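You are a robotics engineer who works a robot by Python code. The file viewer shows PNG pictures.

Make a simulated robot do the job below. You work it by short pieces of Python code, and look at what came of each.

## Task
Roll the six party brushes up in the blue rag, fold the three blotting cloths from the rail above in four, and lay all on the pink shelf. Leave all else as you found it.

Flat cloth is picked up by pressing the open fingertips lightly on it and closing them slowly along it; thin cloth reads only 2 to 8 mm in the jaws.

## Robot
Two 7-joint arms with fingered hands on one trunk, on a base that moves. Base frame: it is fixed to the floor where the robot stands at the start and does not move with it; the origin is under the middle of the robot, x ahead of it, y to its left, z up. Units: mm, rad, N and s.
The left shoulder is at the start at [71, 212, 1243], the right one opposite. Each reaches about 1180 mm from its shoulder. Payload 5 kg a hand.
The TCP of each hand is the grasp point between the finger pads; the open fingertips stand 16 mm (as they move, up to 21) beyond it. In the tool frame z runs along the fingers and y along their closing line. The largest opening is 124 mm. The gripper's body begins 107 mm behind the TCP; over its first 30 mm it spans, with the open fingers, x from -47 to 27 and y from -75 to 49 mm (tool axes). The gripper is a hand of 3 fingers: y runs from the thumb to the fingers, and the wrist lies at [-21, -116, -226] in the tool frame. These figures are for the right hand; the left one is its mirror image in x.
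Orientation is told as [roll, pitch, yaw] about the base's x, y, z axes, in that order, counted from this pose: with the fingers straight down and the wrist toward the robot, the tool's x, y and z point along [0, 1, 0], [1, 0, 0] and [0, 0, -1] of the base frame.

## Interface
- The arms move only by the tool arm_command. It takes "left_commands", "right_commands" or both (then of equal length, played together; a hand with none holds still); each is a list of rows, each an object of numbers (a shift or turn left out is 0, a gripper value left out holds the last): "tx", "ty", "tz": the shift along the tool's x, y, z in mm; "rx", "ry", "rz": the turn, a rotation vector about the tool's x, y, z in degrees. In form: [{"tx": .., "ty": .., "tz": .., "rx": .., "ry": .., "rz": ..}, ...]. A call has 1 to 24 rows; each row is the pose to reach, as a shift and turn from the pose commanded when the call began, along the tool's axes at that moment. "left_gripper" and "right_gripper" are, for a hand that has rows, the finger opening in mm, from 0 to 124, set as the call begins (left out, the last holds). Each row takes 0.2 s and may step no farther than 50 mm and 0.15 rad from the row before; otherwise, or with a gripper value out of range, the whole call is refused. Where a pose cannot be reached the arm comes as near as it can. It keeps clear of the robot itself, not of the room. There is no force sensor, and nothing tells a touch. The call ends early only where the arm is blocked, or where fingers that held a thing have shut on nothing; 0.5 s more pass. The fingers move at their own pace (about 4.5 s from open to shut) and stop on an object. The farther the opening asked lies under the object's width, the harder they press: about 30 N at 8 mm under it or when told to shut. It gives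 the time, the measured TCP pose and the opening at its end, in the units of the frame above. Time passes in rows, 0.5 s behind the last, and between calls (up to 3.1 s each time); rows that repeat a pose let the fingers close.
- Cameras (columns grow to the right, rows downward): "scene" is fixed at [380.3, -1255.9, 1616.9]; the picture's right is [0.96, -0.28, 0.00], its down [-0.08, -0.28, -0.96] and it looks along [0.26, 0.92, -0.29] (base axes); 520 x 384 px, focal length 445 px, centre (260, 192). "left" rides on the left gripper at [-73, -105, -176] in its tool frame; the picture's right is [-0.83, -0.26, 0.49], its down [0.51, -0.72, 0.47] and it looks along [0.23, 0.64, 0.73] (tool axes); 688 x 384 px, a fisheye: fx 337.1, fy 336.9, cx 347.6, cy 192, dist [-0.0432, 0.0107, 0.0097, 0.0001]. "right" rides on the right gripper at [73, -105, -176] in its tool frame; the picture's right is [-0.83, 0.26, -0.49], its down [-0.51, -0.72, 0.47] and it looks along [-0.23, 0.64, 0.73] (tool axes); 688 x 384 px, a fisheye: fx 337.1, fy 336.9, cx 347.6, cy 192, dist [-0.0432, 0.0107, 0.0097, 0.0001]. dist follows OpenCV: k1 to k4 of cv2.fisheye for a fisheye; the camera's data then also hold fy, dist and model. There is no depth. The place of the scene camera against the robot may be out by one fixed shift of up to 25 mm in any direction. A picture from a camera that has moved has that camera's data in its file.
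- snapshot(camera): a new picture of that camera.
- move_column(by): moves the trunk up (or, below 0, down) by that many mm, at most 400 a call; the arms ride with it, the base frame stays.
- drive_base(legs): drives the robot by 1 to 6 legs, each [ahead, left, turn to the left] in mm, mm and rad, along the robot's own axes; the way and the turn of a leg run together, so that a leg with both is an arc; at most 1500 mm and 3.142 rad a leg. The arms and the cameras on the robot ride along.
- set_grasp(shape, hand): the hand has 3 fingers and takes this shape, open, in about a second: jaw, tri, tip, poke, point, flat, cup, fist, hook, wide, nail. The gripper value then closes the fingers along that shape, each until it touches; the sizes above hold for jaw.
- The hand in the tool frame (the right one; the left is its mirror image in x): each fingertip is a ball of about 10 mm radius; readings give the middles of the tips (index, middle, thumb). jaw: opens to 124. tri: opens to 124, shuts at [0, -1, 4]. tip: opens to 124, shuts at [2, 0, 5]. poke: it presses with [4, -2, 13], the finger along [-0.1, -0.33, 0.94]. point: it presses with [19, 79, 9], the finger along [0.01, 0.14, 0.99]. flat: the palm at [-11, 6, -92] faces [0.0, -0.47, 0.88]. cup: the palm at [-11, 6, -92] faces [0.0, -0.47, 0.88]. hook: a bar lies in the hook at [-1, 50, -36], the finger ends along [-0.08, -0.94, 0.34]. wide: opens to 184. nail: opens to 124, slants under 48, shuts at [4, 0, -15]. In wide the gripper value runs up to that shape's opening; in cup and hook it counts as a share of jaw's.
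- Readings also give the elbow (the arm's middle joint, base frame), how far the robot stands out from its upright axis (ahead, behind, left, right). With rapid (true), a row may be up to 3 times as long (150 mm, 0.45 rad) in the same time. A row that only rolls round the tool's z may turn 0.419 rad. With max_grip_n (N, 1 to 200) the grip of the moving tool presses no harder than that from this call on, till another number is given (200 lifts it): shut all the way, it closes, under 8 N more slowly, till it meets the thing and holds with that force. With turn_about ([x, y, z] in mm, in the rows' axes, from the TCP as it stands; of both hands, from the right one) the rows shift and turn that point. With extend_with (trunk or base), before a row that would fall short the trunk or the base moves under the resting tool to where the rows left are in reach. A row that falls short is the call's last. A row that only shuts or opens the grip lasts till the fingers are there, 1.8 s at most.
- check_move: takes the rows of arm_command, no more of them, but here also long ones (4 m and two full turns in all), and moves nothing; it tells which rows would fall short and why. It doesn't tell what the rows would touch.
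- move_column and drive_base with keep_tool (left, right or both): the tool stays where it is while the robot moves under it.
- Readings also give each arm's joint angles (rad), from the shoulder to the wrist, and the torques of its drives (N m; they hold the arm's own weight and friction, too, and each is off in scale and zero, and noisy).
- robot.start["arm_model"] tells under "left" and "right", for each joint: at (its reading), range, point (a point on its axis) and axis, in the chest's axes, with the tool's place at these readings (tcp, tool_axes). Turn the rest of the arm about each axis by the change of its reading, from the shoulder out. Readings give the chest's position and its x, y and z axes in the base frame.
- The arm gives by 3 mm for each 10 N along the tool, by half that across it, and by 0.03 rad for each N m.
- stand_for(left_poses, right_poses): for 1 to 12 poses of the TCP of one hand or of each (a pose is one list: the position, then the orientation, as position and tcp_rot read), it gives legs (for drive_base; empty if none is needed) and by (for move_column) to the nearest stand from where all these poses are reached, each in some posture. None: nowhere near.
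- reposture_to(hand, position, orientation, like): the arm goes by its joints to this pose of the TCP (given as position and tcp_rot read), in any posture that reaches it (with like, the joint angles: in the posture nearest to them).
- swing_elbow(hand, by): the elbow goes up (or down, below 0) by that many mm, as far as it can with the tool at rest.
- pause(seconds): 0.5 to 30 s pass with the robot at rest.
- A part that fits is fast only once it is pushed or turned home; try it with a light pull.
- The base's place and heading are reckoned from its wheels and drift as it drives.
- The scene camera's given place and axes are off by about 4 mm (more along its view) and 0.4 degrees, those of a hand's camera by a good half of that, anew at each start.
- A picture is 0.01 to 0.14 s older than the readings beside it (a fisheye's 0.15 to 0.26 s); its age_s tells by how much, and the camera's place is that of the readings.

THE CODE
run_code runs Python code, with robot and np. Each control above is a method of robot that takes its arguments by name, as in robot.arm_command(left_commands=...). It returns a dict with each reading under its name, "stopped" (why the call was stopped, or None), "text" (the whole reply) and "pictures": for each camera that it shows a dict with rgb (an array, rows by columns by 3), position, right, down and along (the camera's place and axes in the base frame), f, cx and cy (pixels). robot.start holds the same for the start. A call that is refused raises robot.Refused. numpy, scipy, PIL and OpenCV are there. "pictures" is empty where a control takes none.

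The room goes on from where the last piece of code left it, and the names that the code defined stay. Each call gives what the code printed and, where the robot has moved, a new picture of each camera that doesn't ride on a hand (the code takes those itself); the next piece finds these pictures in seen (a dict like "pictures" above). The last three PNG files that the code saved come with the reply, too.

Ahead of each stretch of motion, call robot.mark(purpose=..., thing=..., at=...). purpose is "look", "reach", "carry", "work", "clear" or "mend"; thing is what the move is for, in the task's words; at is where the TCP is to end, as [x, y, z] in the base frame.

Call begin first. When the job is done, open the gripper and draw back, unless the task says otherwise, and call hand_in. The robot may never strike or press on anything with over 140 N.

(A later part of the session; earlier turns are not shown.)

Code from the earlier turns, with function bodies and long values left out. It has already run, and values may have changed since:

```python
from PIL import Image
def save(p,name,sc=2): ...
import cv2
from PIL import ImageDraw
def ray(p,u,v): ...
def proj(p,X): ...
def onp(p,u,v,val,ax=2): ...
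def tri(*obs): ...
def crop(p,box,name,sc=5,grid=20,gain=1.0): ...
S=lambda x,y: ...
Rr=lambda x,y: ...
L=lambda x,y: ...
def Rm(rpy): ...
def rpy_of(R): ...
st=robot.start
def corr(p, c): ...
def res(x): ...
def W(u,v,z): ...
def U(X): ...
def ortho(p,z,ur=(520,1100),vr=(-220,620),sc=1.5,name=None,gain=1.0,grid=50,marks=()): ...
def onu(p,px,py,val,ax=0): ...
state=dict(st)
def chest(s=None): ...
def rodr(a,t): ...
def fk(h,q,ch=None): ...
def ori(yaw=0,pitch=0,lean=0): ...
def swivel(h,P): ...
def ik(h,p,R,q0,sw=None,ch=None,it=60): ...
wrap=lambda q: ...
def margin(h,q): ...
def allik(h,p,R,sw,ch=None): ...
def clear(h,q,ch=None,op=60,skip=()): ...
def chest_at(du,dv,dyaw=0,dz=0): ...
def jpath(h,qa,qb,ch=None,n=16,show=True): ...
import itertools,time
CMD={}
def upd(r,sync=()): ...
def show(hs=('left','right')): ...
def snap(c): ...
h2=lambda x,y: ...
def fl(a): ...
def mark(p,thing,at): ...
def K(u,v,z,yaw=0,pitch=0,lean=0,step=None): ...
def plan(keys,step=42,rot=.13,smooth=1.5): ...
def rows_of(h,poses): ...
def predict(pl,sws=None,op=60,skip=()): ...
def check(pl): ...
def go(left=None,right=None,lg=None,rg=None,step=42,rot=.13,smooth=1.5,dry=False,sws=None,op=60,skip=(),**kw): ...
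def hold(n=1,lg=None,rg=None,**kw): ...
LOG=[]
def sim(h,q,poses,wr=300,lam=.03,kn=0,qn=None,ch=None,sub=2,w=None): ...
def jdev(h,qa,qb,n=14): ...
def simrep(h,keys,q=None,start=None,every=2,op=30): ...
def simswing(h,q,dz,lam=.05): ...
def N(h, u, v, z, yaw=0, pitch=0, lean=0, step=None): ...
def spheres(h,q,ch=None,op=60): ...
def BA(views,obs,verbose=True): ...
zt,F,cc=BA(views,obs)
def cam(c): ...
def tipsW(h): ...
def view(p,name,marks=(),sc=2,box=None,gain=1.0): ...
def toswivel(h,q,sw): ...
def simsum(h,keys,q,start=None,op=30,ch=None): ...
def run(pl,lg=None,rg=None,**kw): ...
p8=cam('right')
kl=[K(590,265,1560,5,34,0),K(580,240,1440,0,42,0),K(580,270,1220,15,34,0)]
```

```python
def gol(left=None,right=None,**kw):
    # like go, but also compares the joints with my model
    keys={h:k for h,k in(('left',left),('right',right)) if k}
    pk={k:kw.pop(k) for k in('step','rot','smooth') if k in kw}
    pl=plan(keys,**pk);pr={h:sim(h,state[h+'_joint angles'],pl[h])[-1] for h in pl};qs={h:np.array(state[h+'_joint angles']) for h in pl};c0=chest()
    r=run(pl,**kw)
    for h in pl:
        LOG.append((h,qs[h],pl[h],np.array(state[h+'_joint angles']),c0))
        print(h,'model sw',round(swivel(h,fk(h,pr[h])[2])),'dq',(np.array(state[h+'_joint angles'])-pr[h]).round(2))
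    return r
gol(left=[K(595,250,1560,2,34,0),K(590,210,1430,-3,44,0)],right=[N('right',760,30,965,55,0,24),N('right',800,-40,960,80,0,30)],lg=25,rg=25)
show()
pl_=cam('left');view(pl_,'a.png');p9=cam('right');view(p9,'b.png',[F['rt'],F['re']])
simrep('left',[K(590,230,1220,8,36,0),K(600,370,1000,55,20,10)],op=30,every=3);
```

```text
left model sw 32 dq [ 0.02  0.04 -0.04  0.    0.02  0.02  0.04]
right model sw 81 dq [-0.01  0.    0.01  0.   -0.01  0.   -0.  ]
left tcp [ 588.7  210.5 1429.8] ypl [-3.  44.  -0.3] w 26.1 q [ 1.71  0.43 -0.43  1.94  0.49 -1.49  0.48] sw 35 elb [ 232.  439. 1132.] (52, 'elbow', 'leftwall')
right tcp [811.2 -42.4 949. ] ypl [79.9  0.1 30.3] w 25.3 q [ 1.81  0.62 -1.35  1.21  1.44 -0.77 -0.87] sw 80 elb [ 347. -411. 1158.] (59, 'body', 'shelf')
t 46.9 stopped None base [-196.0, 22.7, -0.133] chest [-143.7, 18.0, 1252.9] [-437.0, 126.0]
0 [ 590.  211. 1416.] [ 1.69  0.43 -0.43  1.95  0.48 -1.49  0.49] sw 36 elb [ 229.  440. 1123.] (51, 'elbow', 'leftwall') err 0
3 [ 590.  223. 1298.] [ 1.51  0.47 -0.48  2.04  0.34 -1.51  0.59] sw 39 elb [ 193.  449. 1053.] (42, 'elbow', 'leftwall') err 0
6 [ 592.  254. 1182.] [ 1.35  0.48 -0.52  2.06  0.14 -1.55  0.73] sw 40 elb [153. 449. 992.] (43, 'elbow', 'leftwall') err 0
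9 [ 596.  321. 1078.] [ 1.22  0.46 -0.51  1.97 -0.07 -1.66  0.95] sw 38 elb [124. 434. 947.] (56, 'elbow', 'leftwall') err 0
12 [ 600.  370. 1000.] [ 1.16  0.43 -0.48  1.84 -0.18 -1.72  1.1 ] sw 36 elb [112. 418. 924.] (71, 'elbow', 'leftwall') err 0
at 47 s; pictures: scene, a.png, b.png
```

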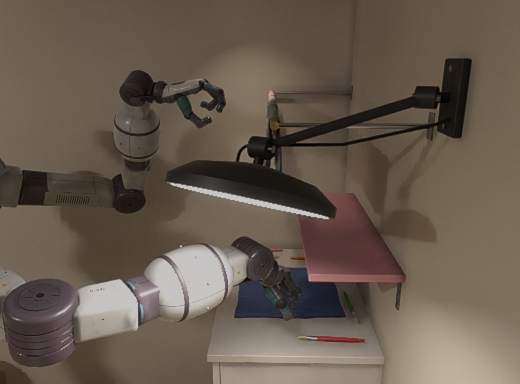

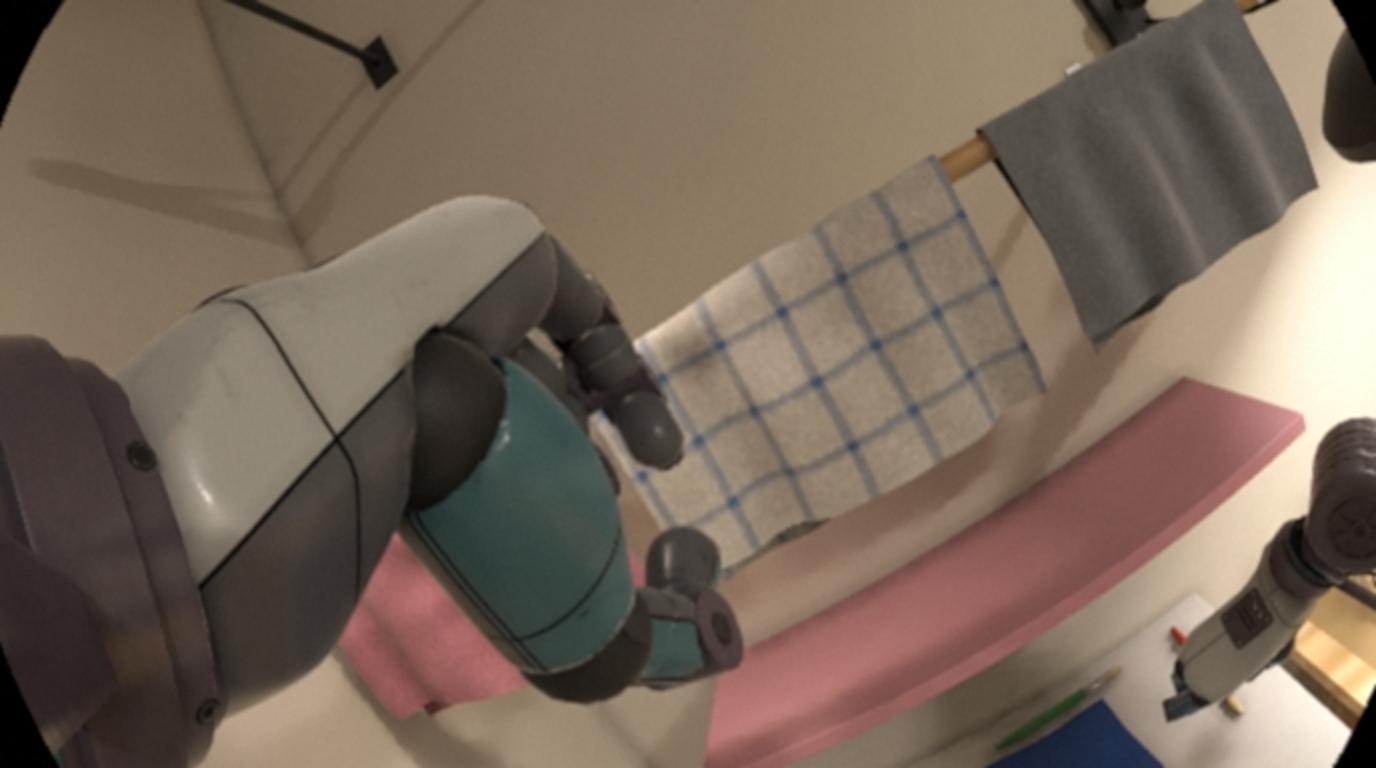

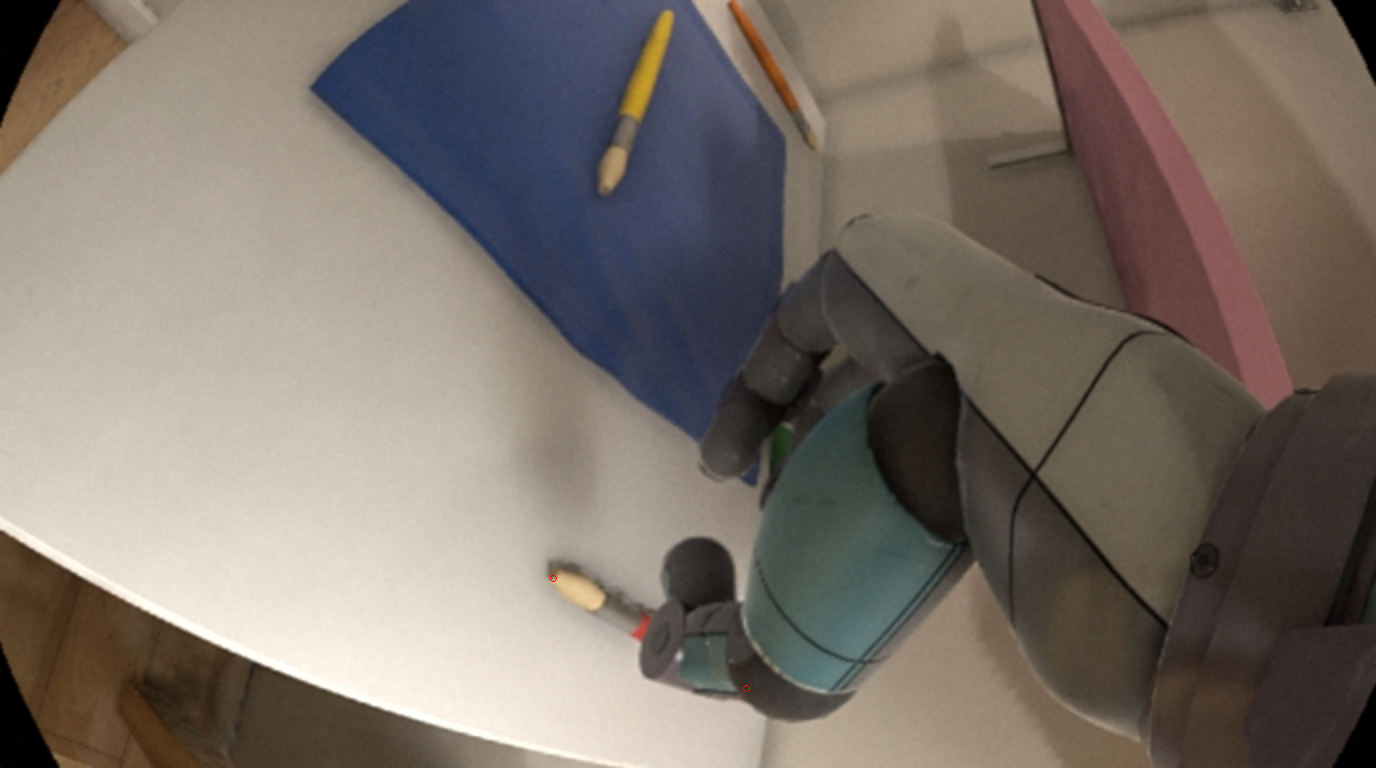

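```python
def toolview(p,h,name,x0=0,yr=(-150,110),zr=(-260,40),sc=3.5,gain=1.8):
    R=Rm(state[h+'_tcp_rot']);P=np.array(state[h+'_position'])
    ys=np.arange(yr[0],yr[1],1/sc);zs=np.arange(zr[0],zr[1],1/sc);Z,Y=np.meshgrid(zs,ys,indexing='ij')
    X=P+np.stack([np.full_like(Y,x0),Y,Z],-1)@R.T;uv=proj(p,X).astype(np.float32)
    im=np.clip(cv2.remap(p['rgb'],uv[...,0],uv[...,1],cv2.INTER_CUBIC)*float(gain),0,255).astype(np.uint8)
    I=Image.fromarray(im);d=ImageDraw.Draw(I)
    for y in range(-140,yr[1],20):
        d.text(((y-yr[0])*sc-8,2),str(y),fill='yellow')
        for z in range(-240,zr[1],20): d.ellipse([(y-yr[0])*sc-1,(z-zr[0])*sc-1,(y-yr[0])*sc+1,(z-zr[0])*sc+1],fill='yellow')
    for z in range(-240,zr[1],20): d.text((2,(z-zr[0])*sc-5),str(z),fill='yellow')
    for t in state[h+'_fingertips']: d.ellipse([(t[1]-10-yr[0])*sc,(t[2]-10-zr[0])*sc,(t[1]+10-yr[0])*sc,(t[2]+10-zr[0])*sc],outline='red')
    I.save(name)
ps=cam('scene');toolview(ps,'left','a.png',yr=(-180,110),zr=(-290,30))
P=fk('right',state['right_joint angles'])[2];print(U(P[1]))
P=fk('left',state['left_joint angles'])[2];print(U(P[1]))
for ln in (30,35,40):
    print(ln,simsum('right',[N('right',850,-57,915,86.6,0,ln),N('right',895,-61,903,86.6,0,ln),N('right',895,-61,887,86.6,0,ln)],state['right_joint angles'])[:4])
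```

```text
[ -89.96295527 -231.00206729 1243.878     ]
[-160.0675481   186.56672701 1243.878     ]
30 ((-4, 'wrist', 'shelf'), 0.44, 70, array([ 1.77316003,  0.309398  , -1.17982779,  0.47277599,  1.77211553, -0.87177017, -1.63567516]))
35 ((18, 'wrist', 'shelf'), 0.6, 71, array([ 1.73723839,  0.38177992, -1.19779782,  0.6353483 ,  1.72631974, -0.76802732, -1.58397358]))
40 ((31, 'thumb', 'table'), 0.71, 73, array([ 1.71006079,  0.43186659, -1.21393995,  0.74727559,  1.68304872, -0.66960601, -1.55610131]))
at 47 s; pictures: a.png
```

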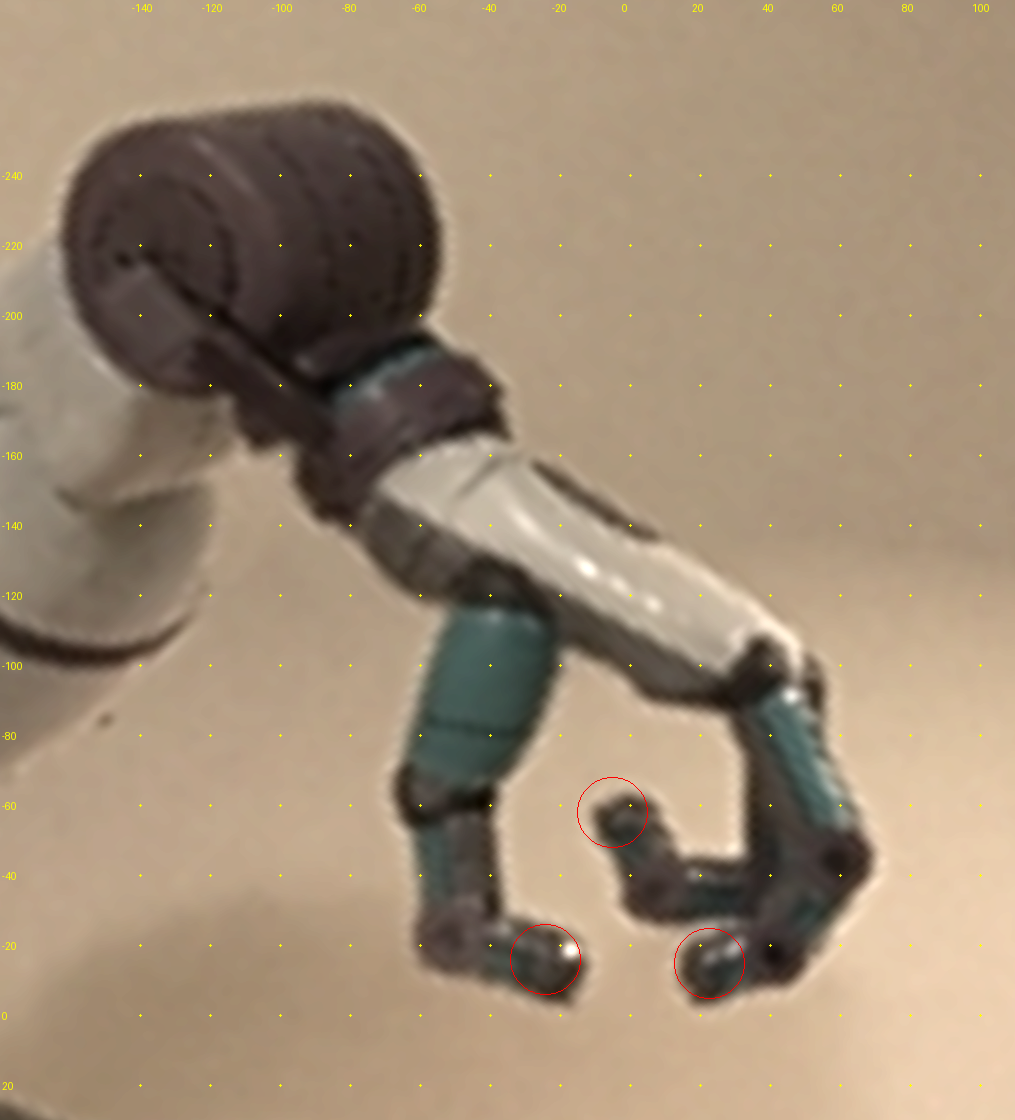

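```python
mark('reach','purple party brush',(700,424,872))
gol(left=[K(590,220,1220,6,36,0),K(555,365,990,60,18,12)])
show(['left'])
r=upd(robot.drive_base(legs=[[123,-20,0]],keep_tool='right'),('left','right'))
show()
pL=cam('left');pR=cam('right');view(pL,'a.png',list(F.values()));view(pR,'b.png',list(F.values()))
```

```text
off left [-2.3  1.7 -0.1]
left model sw 35 dq [-0.    0.01 -0.    0.    0.01 -0.   -0.  ]
left tcp [552.7 366.7 989.9] ypl [59.7 17.9 11.8] w 25.9 q [ 1.09  0.44 -0.45  1.95 -0.2  -1.82  1.16] sw 35 elb [ 87. 420. 906.] (69, 'elbow', 'leftwall')
t 50.2 stopped None base [-196.0, 22.7, -0.133] chest [-143.9, 18.1, 1253.1] [-437.0, 126.0]
left tcp [675.3 368.4 989.9] ypl [59.7 18.  11.7] w 25.9 q [ 1.09  0.44 -0.45  1.95 -0.2  -1.82  1.16] sw 35 elb [210. 422. 906.] (67, 'elbow', 'leftwall')
right tcp [809.2 -41.1 948.9] ypl [79.9 -0.  29.8] w 25.3 q [ 1.79  0.81 -1.41  1.66  1.21 -0.78 -0.5 ] sw 84 elb [ 428. -491. 1163.] (59, 'body', 'shelf')
t 53.5 stopped None base [-78.4, -7.8, -0.133] chest [-25.9, -17.1, 1252.7] [-438.0, 126.0]
at 54 s; pictures: scene, a.png, b.png
```

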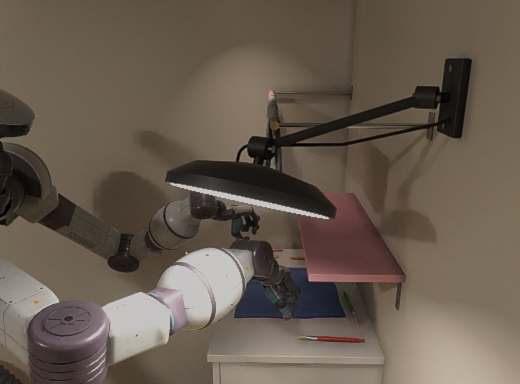

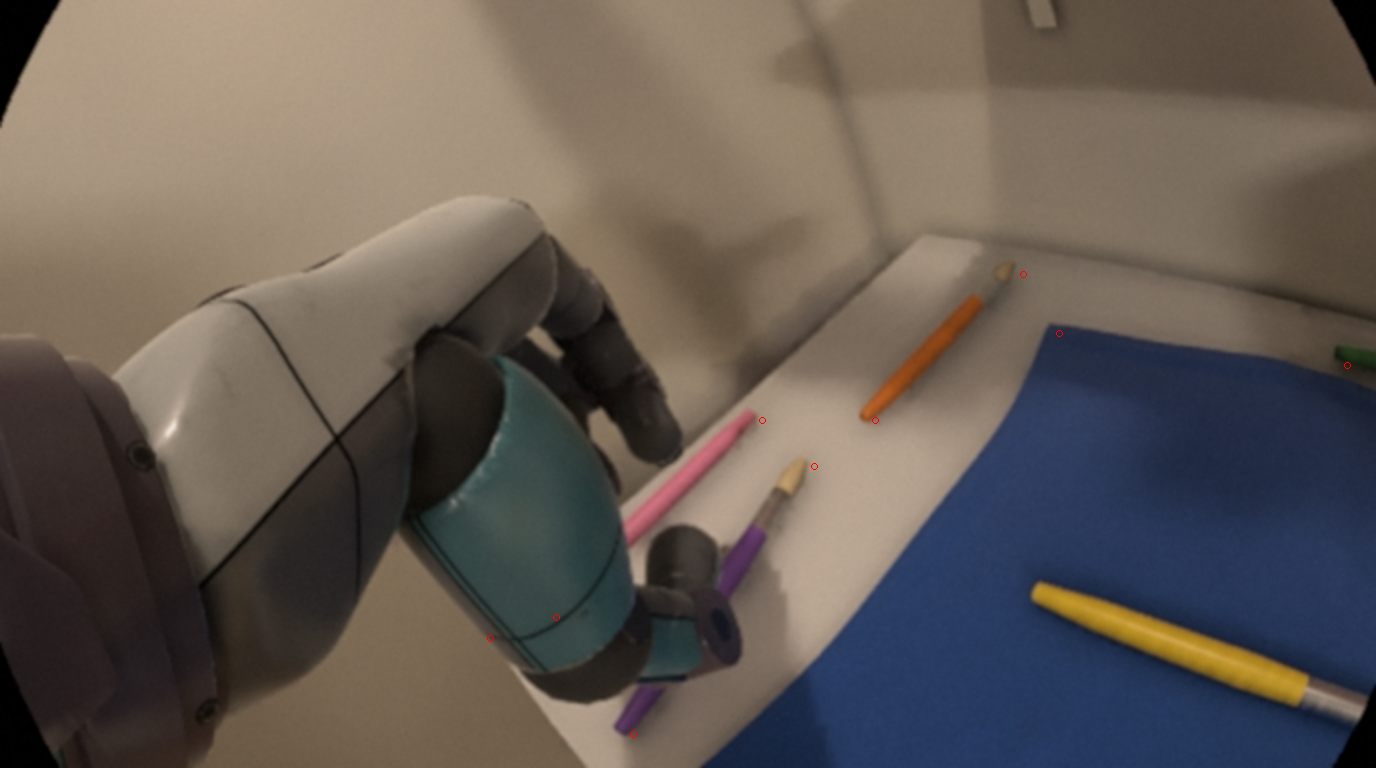

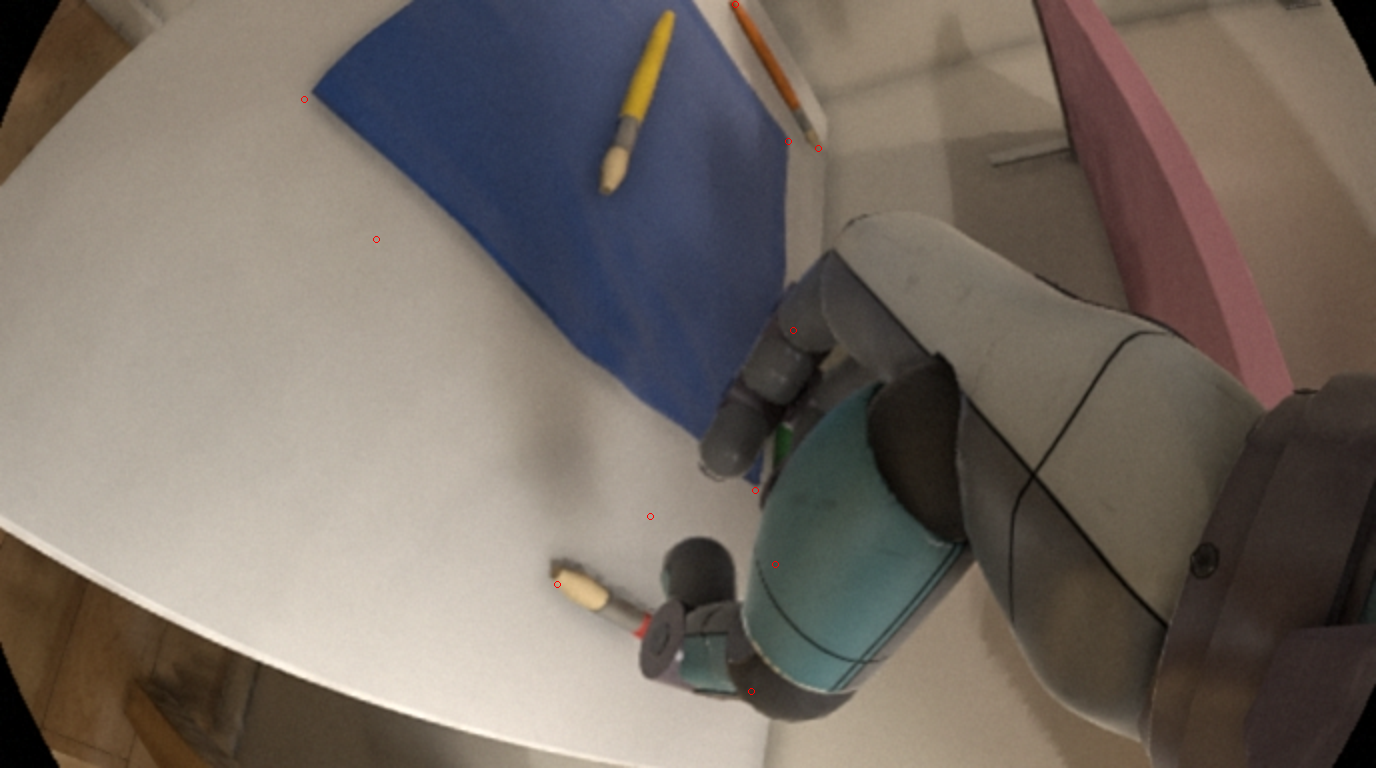

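```python
def at(p,x,y,z=882.5,sc=2,box=(0,0)): return U(onp(p,box[0]+x/sc-.5,box[1]+y/sc-.5,z)).round(1)
for z in (882.5,886):
  print([ (n,at(pL,*xy,z)) for n,xy in dict(ue=(622,729),ut=(804,460),pe=(753,413),oe=(865,417),ot=(1012,262),ye=(1035,592),ge=(1337,354)).items()])
print('FL',at(pL,1050,323,879),'tFL',at(pL,923,236,876))
print([(n,at(pR,*xy)) for n,xy in dict(rt=(556,573),rf=(643,626),ye=(669,13),yt=(604,191)).items()],at(pR,313,90,879))
q_,s_=simrep('left',[N('left',685,405,950,90,5,14),N('left',688,424,887,104.8,0,14)],every=2)
q_,s_=simrep('left',[N('left',688,424,930,104.8,0,14),N('left',735,280,935,30,0,14),N('left',753,208,915,0,0,14)],q=q_,start=s_,every=3)
```

```text
[('ue', array([607.6, 405.9, 882.5])), ('ut', array([778.8, 453.4, 882.5])), ('pe', array([794.7, 514.1, 882.5])), ('oe', array([822.3, 443.1, 882.5])), ('ot', array([1003.6,  439.1,  882.5])), ('ye', array([766. , 297.2, 882.5])), ('ge', array([984.1, 192.5, 882.5]))]
[('ue', array([607.9, 403.3, 886. ])), ('ut', array([776.7, 450.1, 886. ])), ('pe', array([792.4, 509.9, 886. ])), ('oe', array([819.5, 439.9, 886. ])), ('ot', array([998.4, 436. , 886. ])), ('ye', array([764., 296., 886.])), ('ge', array([979.1, 192.8, 886. ]))]
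FL [947.6 382.6 879. ] tFL [1031.2  540.7  876. ]
[('rt', array([818.2, -53. , 882.5])), ('rf', array([878.1, -56.7, 882.5])), ('ye', array([764.8, 303. , 882.5])), ('yt', array([777. , 120.8, 882.5]))] [642.8  42.9 879. ]
0 [676. 371. 985.] [ 1.09  0.43 -0.45  1.94 -0.22 -1.84  1.18] sw 34 elb [213. 417. 904.] (72, 'elbow', 'leftwall') err 0
2 [680. 388. 962.] [ 1.1   0.36 -0.41  1.83 -0.28 -1.93  1.31] sw 30 elb [228. 390. 899.] (98, 'elbow', 'leftwall') err 0
4 [684. 405. 934.] [ 1.12  0.29 -0.35  1.71 -0.34 -2.01  1.45] sw 25 elb [244. 362. 897.] (89, 'cam', 'shelf') err 1
6 [687. 421. 882.] [ 1.1   0.21 -0.26  1.58 -0.42 -2.01  1.6 ] sw 18 elb [250. 327. 885.] (46, 'knuckle', 'table') err 3
7 [688. 424. 871.] [ 1.1   0.19 -0.23  1.55 -0.44 -2.01  1.62] sw 17 elb [251. 319. 883.] (35, 'knuckle', 'table') err 2
0 [688. 424. 886.] [ 1.11  0.17 -0.21  1.56 -0.47 -2.01  1.59] sw 15 elb [257. 312. 886.] (50, 'knuckle', 'table') err 4
3 [698. 393. 916.] [ 1.1   0.17 -0.21  1.66 -0.4  -1.95  1.37] sw 15 elb [254. 310. 882.] (77, 'cam', 'shelf') err 0
6 [711. 352. 917.] [ 1.07  0.2  -0.23  1.74 -0.21 -1.82  1.14] sw 17 elb [239. 323. 875.] (80, 'knuckle', 'table') err 0
9 [725. 310. 918.] [ 1.06  0.23 -0.25  1.75  0.02 -1.68  0.9 ] sw 19 elb [233. 337. 876.] (82, 'knuckle', 'table') err 0
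12 [739. 265. 915.] [ 1.09  0.26 -0.27  1.71  0.27 -1.57  0.63] sw 21 elb [238. 348. 885.] (78, 'knuckle', 'table') err 0
15 [751. 214. 901.] [ 1.13  0.26 -0.31  1.61  0.51 -1.48  0.35] sw 23 elb [252. 349. 897.] (64, 'knuckle', 'table') err 0
16 [753. 208. 899.] [ 1.13  0.25 -0.32  1.6   0.54 -1.47  0.31] sw 23 elb [255. 348. 899.] (63, 'knuckle', 'table') err 0
at 54 s; pictures: none, as the robot has not moved
```

```python
keysL=[N('left',680,410,950,90,5,24),N('left',686,426,915,105.4,0,26)]
print(simsum('left',keysL+[N('left',686,426,887,105.4,0,26)],state['left_joint angles'])[:4])
gol(left=keysL);show(['left'])
pL2=cam('left');view(pL2,'a.png',[(607.6,405.9,882.5),(778.8,453.4,882.5),(794.7,514.1,882.5),(822.3,443.1,882.5),(686,427.5,882.5)]+list(tipsW('left')[[0,2]]),gain=1.3)
```

```text
((29, 'knuckle', 'table'), 0.09, 19, array([ 1.01269728,  0.22297116, -0.25379607,  1.66008858, -0.43935029, -1.88913912,  1.7774528 ]))
left model sw 19 dq [-0.    0.   -0.   -0.   -0.    0.    0.01]
left tcp [689.1 427.  899.6] ypl [105.7   0.1  26.2] w 25.9 q [ 1.04  0.23 -0.26  1.68 -0.44 -1.93  1.75] sw 19 elb [226. 333. 870.] (57, 'knuckle', 'table')
t 55.8 stopped None base [-78.3, -7.9, -0.133] chest [-25.8, -17.2, 1252.9] [-438.0, 126.0]
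at 56 s; pictures: scene, a.png
```

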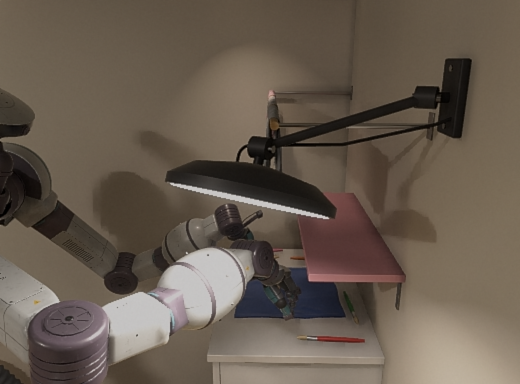

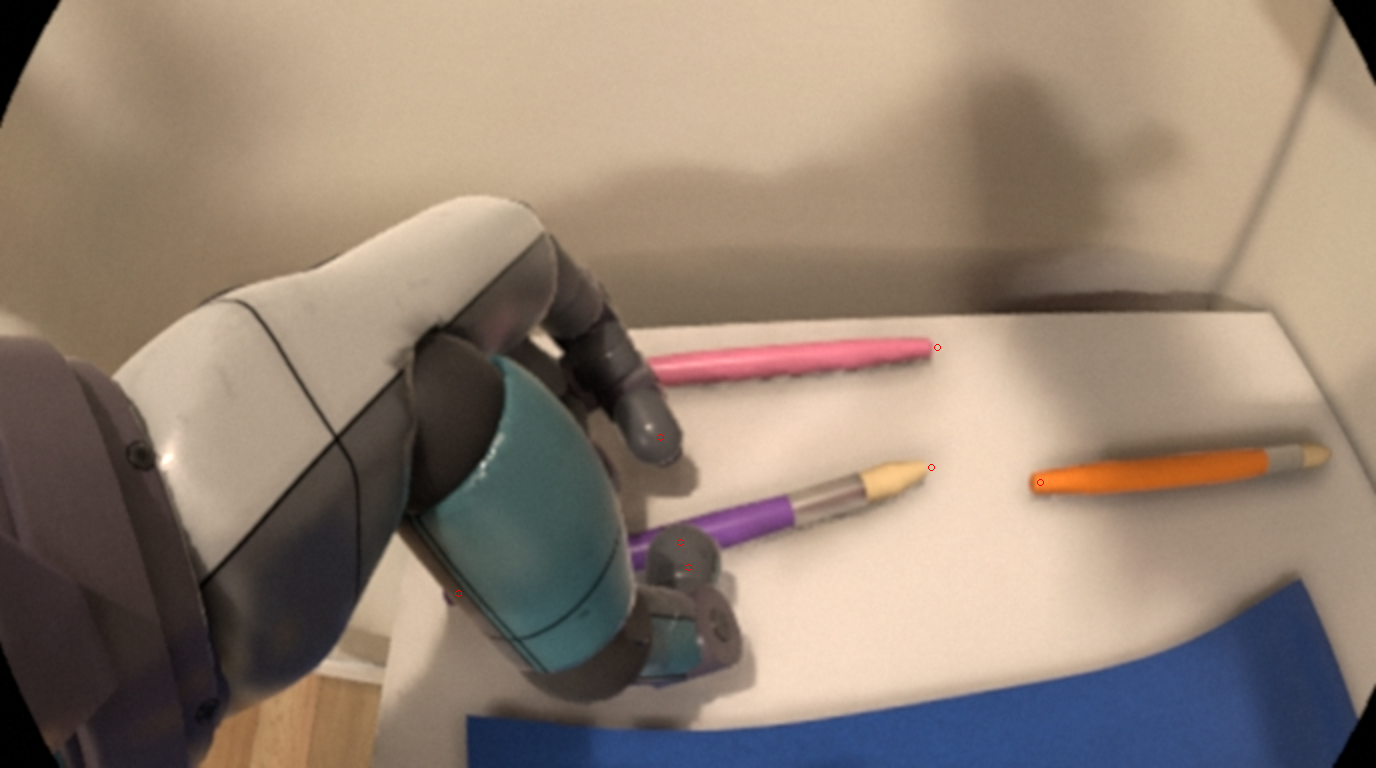

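```python
def off(h): return U(np.array(state[h+'_position'])-CMD[h][0]).round(1)
tq=np.array(state['left_joint torques']);print(state['left_fingertips'])
go(left=[N('left',686,427,887,105.4,0,26)],step=14,smooth=1)
print(off('left'),tipsW('left').round(1),(np.array(state['left_joint torques'])-tq).round(1),state['left_fingertips'])
p=cam('left');view(p,'a.png',list(tipsW('left')[[0,2]]),sc=4,box=(220,120,520,384),gain=1.3)
```

```text
[[-5.6, 23.6, -13.5], [13.5, -4.4, -56.1], [-3.0, -24.1, -15.9]]
 off left [-0.1 -0.6  3. ]
[-0.1 -0.6  3. ] [[681.5 449.6 889.4]
 [654.9 413.2 919.9]
 [690.2 403.1 891.9]] [-3.3 -0.8 -0.4 -2.4  0.3 -0.5 -0.1] [[-5.6, 23.6, -13.5], [12.6, -4.3, -56.5], [-3.0, -23.6, -17.6]]
at 57 s; pictures: scene, a.png
```

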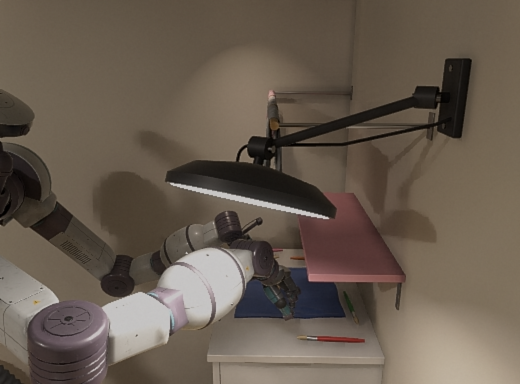

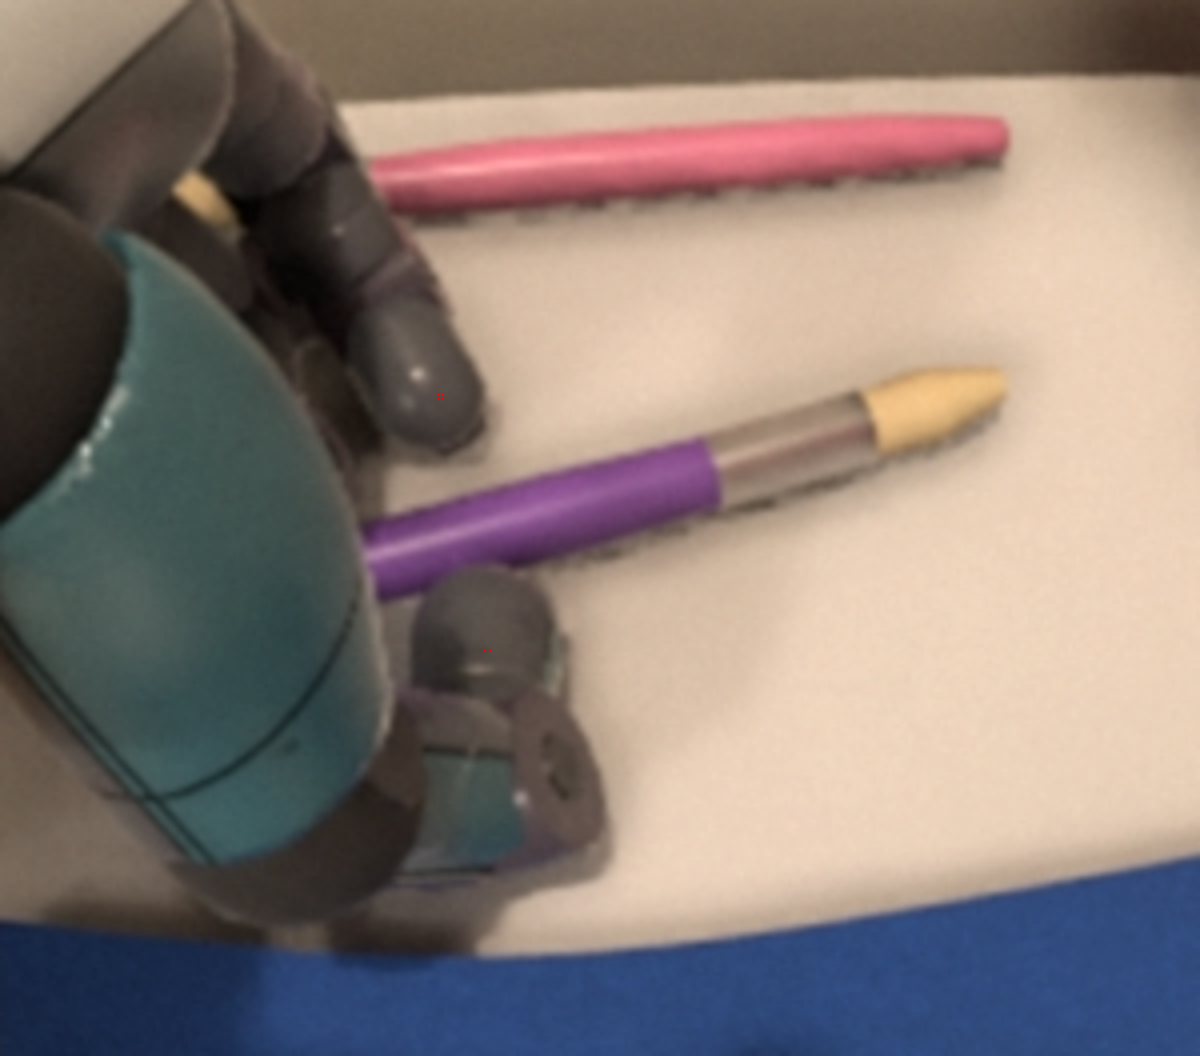

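```python
hold(1,lg=0,max_grip_n=6);print(state['left_grip_width'],state['left_fingertips'])
mark('carry','purple party brush',(753,208,890))
go(left=[N('left',686,427,905,105.4,0,26,step=8),N('left',690,415,930,98,0,26,step=22)],smooth=1)
print(state['left_grip_width'],state['left_fingertips'])
p=cam('left');view(p,'a.png',list(tipsW('left')[[0,2]]),gain=1.3)
```

```text
off left [-0.3 -1.1  2.5]
6.5 [[-5.8, 7.7, -15.6], [12.9, -5.0, -64.4], [-3.1, -19.4, -17.1]]
3.7 [[-6.3, 7.9, -14.2], [13.1, -3.8, -64.5], [-3.0, -19.3, -16.6]]
at 61 s; pictures: scene, a.png
```

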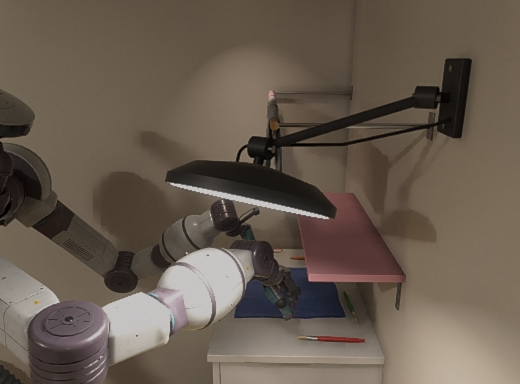

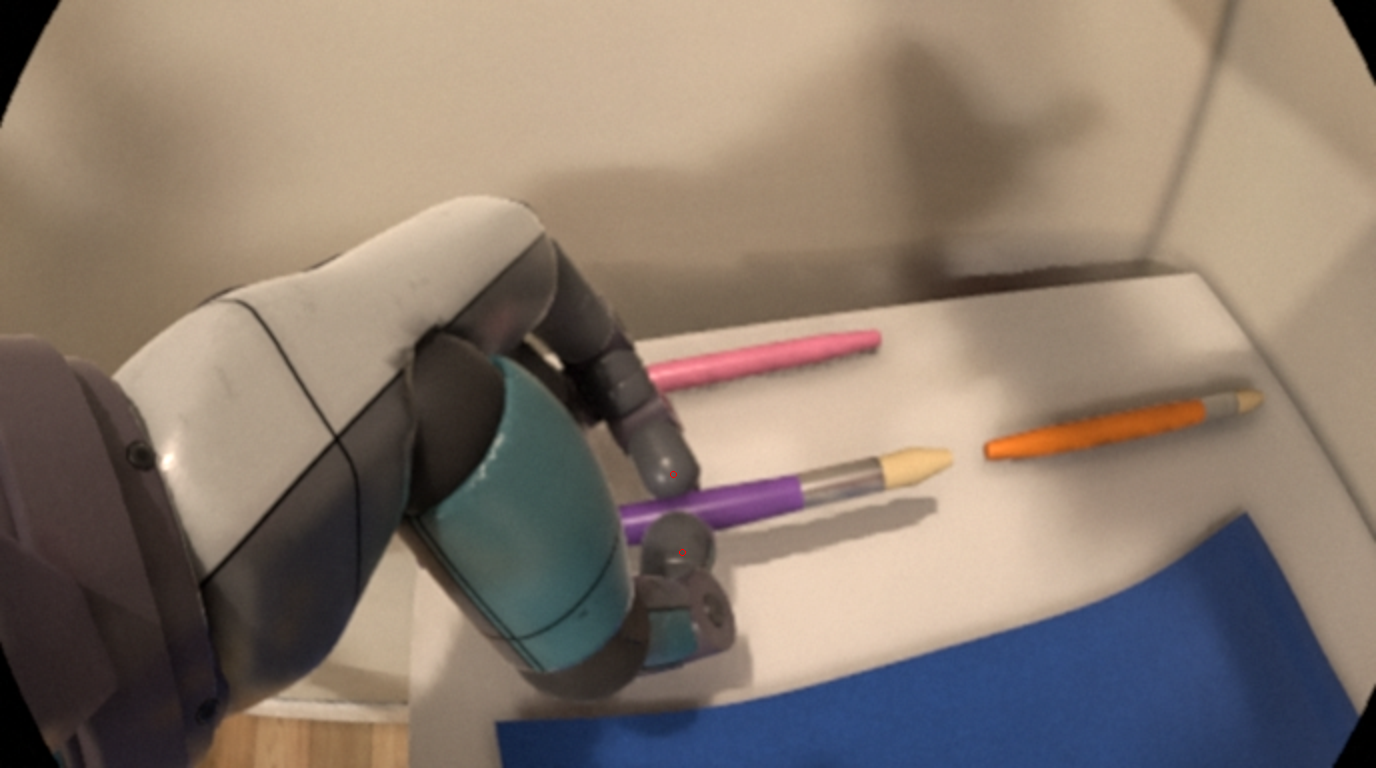

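```python
tm=tipsW('left')[[0,2]].mean(0);print(tm)
a=at(p,951,457,tm[2]-6);b=at(p,801,490,tm[2]-6);c=at(p,622,524,tm[2]-6);print(a,b,c,np.degrees(np.arctan2(a[1]-c[1],a[0]-c[0]))+90)
print('pink end',at(p,880,338),at(p,650,379),'orange',at(p,986,451),at(p,1205,411),at(p,1263,398))
```

```text
[692.02157748 408.55062982 930.95433484]
[782.6 415.9 925. ] [730.6 413.4 925. ] [674.4 410.3 925. ] 92.96275724469369
pink end [792.6 511.7 882.5] [685.2 505.7 882.5] orange [819.  441.2 882.5] [950.4 436.6 882.5] [1000.4  435.3  882.5]
at 61 s; pictures: none, as the robot has not moved
```

```python
keysL=[N('left',740,270,932,30,0,26),N('left',761.5,209,918,8,0,26),N('left',761.5,209,902,8,0,26,step=14)]
print(simsum('left',keysL,state['left_joint angles'])[:4])
gol(left=keysL);print(off('left'),state['left_grip_width'])
p=cam('left');view(p,'a.png',gain=1.3)
mark('clear','purple party brush',(760,209,925))
hold(1,lg=24)
mark('reach','pink party brush',(715,507,872))
keysL=[N('left',760,212,925,8,0,26,step=25),N('left',735,330,955,40,0,22)]
gol(left=keysL);p2=cam('left');view(p2,'b.png',gain=1.3)
ortho(cam('scene'),886,name='c.png',gain=1.3)
simrep('left',[N('left',712,480,950,88,0,19),N('left',712,507,912,93.2,0,18),N('left',712,507,888,93.2,0,18)],every=2,op=25);
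```

```text
((44, 'knuckle', 'table'), 0.23, 29, array([ 1.11457883,  0.34878277, -0.38070566,  1.58459338,  0.67314294, -1.29349368,  0.55025064]))
 off left [ 0.6 -0.3  2.9]
left model sw 29 dq [-0.   -0.01  0.01 -0.   -0.   -0.   -0.  ]
[ 0.6 -0.3  2.9] 3.4
left model sw 29 dq [ 0.    0.01 -0.01  0.    0.    0.    0.  ]
0 [735. 336. 939.] [ 1.09  0.41 -0.3   1.76  0.28 -1.55  1.03] sw 29 elb [214. 415. 904.] (73, 'elbow', 'leftwall') err 0
2 [729. 379. 938.] [ 1.09  0.41 -0.29  1.75  0.14 -1.63  1.18] sw 29 elb [214. 413. 903.] (74, 'elbow', 'leftwall') err 0
4 [722. 424. 936.] [ 1.1   0.4  -0.28  1.72  0.01 -1.73  1.32] sw 28 elb [221. 410. 906.] (77, 'elbow', 'leftwall') err 0
6 [715. 469. 933.] [ 1.13  0.39 -0.26  1.65 -0.11 -1.82  1.45] sw 27 elb [232. 407. 913.] (55, 'knuckle', 'leftwall') err 0
8 [713. 505. 886.] [ 1.11  0.38 -0.25  1.54 -0.18 -1.8   1.55] sw 27 elb [227. 403. 907.] (23, 'knuckle', 'leftwall') err 0
9 [713. 507. 872.] [ 1.1   0.38 -0.25  1.53 -0.19 -1.78  1.56] sw 27 elb [224. 402. 903.] (21, 'knuckle', 'leftwall') err 0
at 68 s; pictures: scene, a.png, b.png, c.png
```

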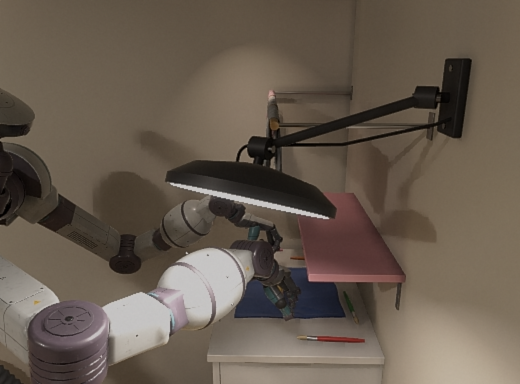

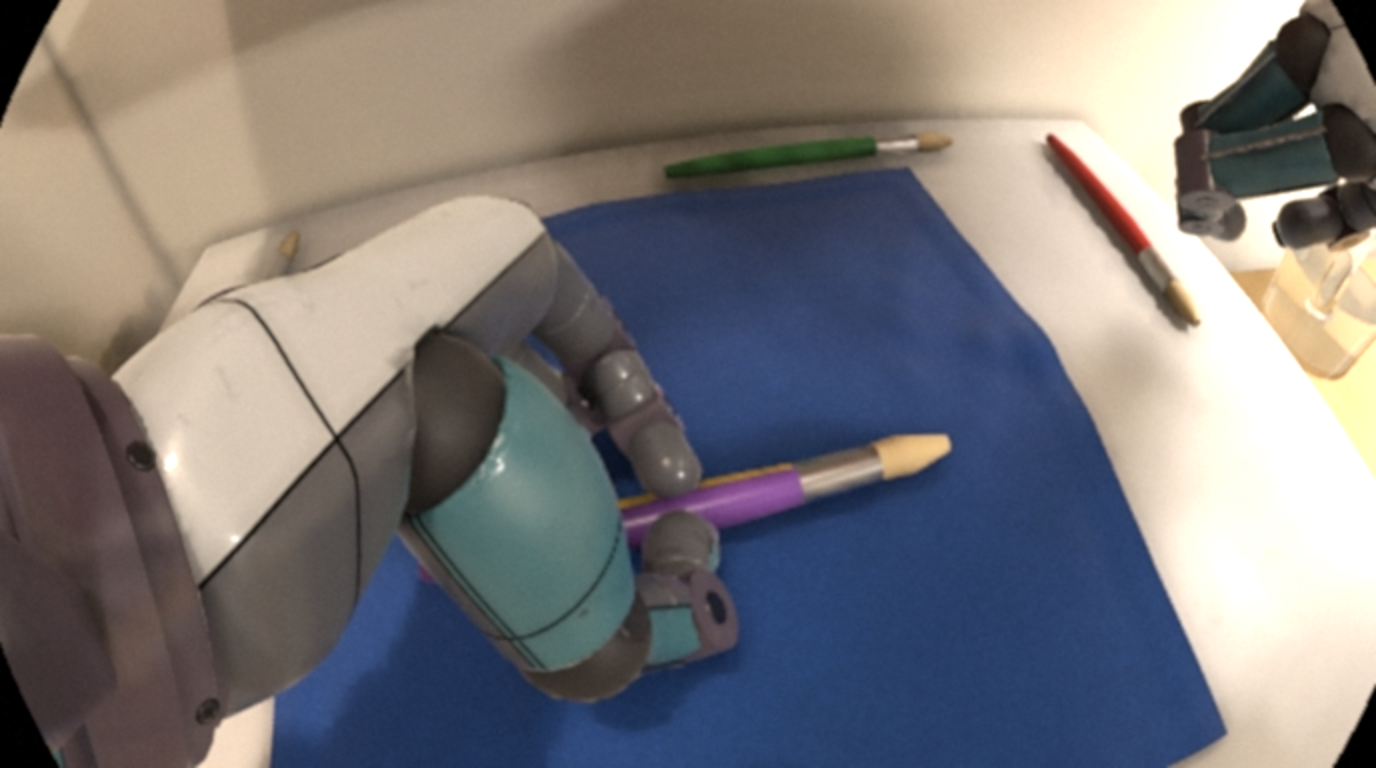

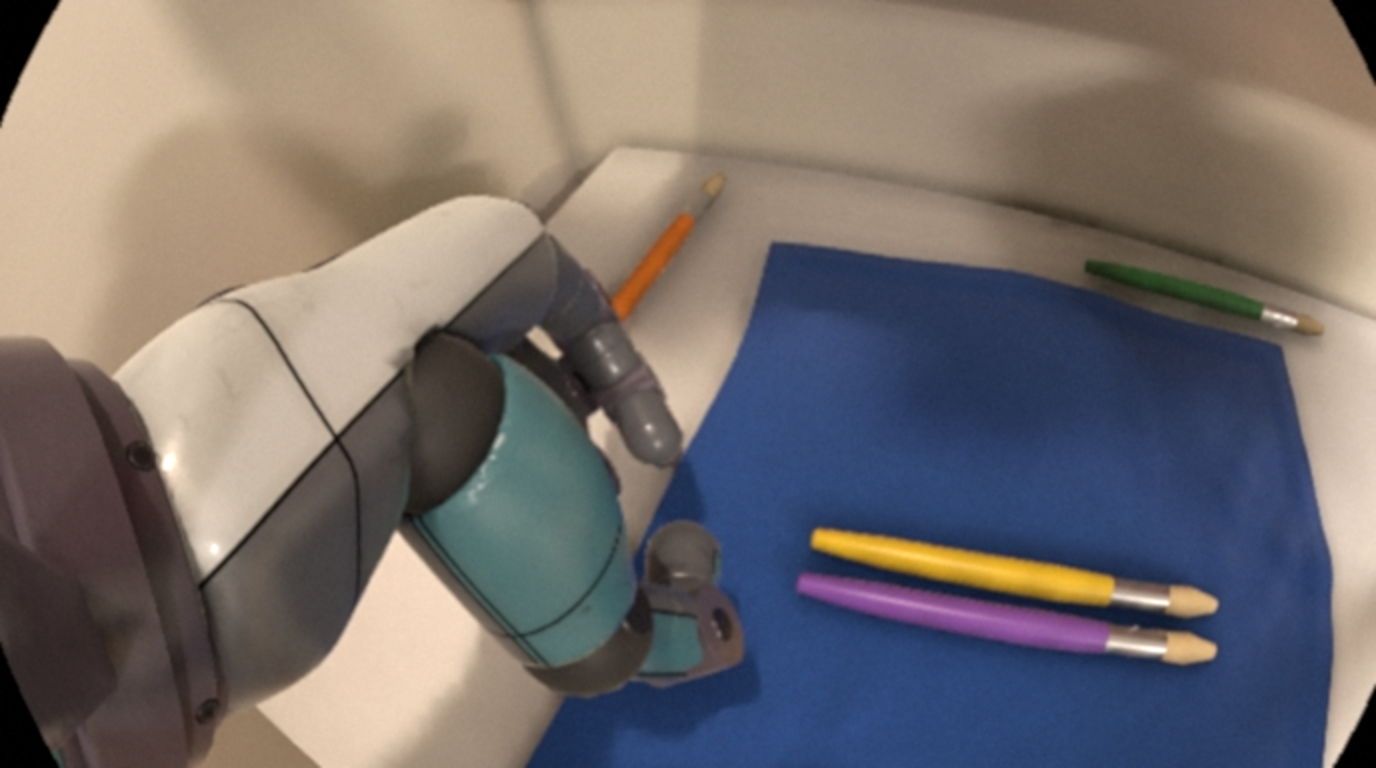

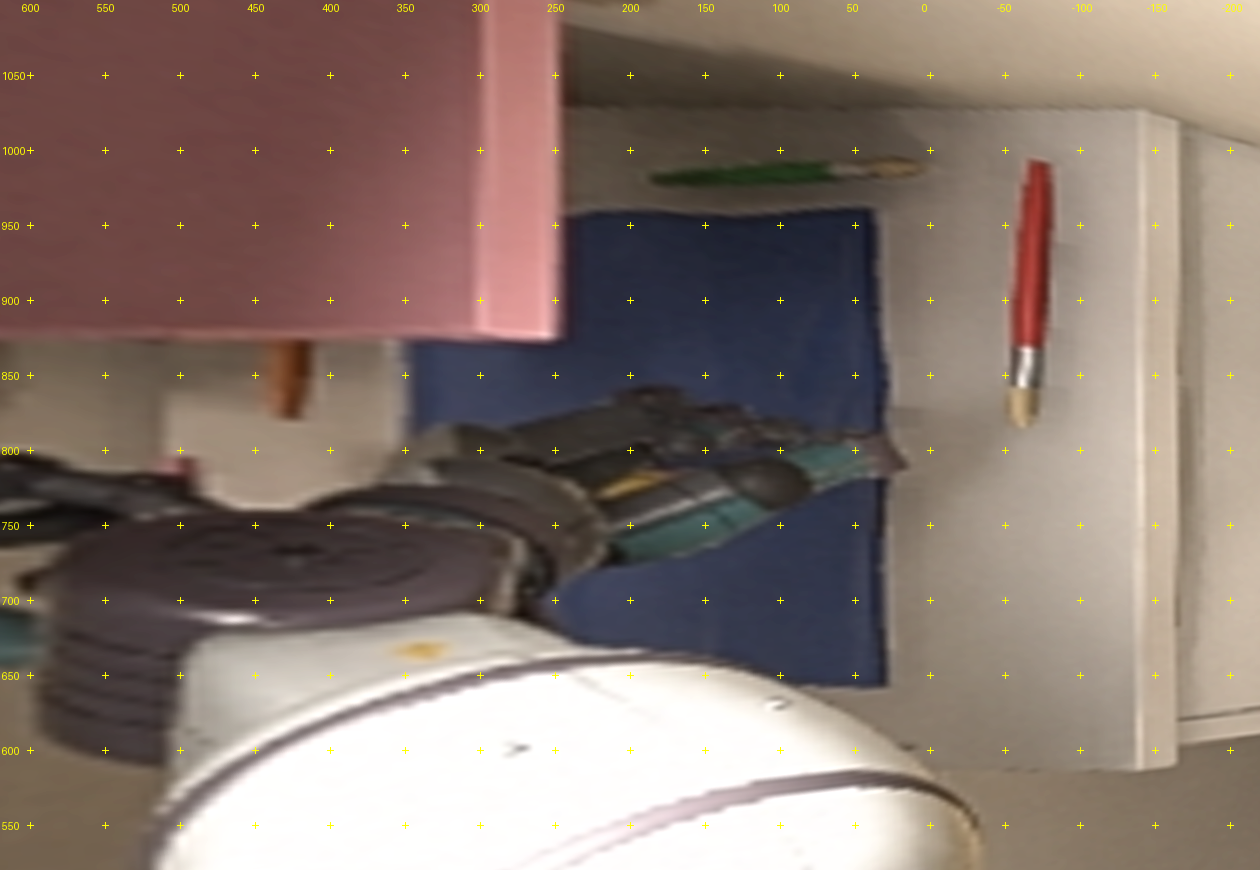

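```python
print(at(p2,812,539,886),at(p2,1217,604,886),at(p2,798,583,886),at(p2,1215,649,886))
gol(left=[N('left',712,480,945,88,0,19),N('left',711,506,912,93.2,0,17)],lg=24);print(off('left'))
p=cam('left');view(p,'a.png',[(792.6,511.7,882.5),(711,507.1,882.5)]+list(tipsW('left')[[0,2]]),gain=1.3)
```

```text
[767.9 296.7 886. ] [786.6 115.7 886. ] [748.1 295.2 886. ] [766.3 114.9 886. ]
left model sw 27 dq [-0.   -0.01  0.01  0.   -0.01  0.   -0.  ]
[ 0.6 -0.4  0.2]
at 70 s; pictures: scene, a.png
```

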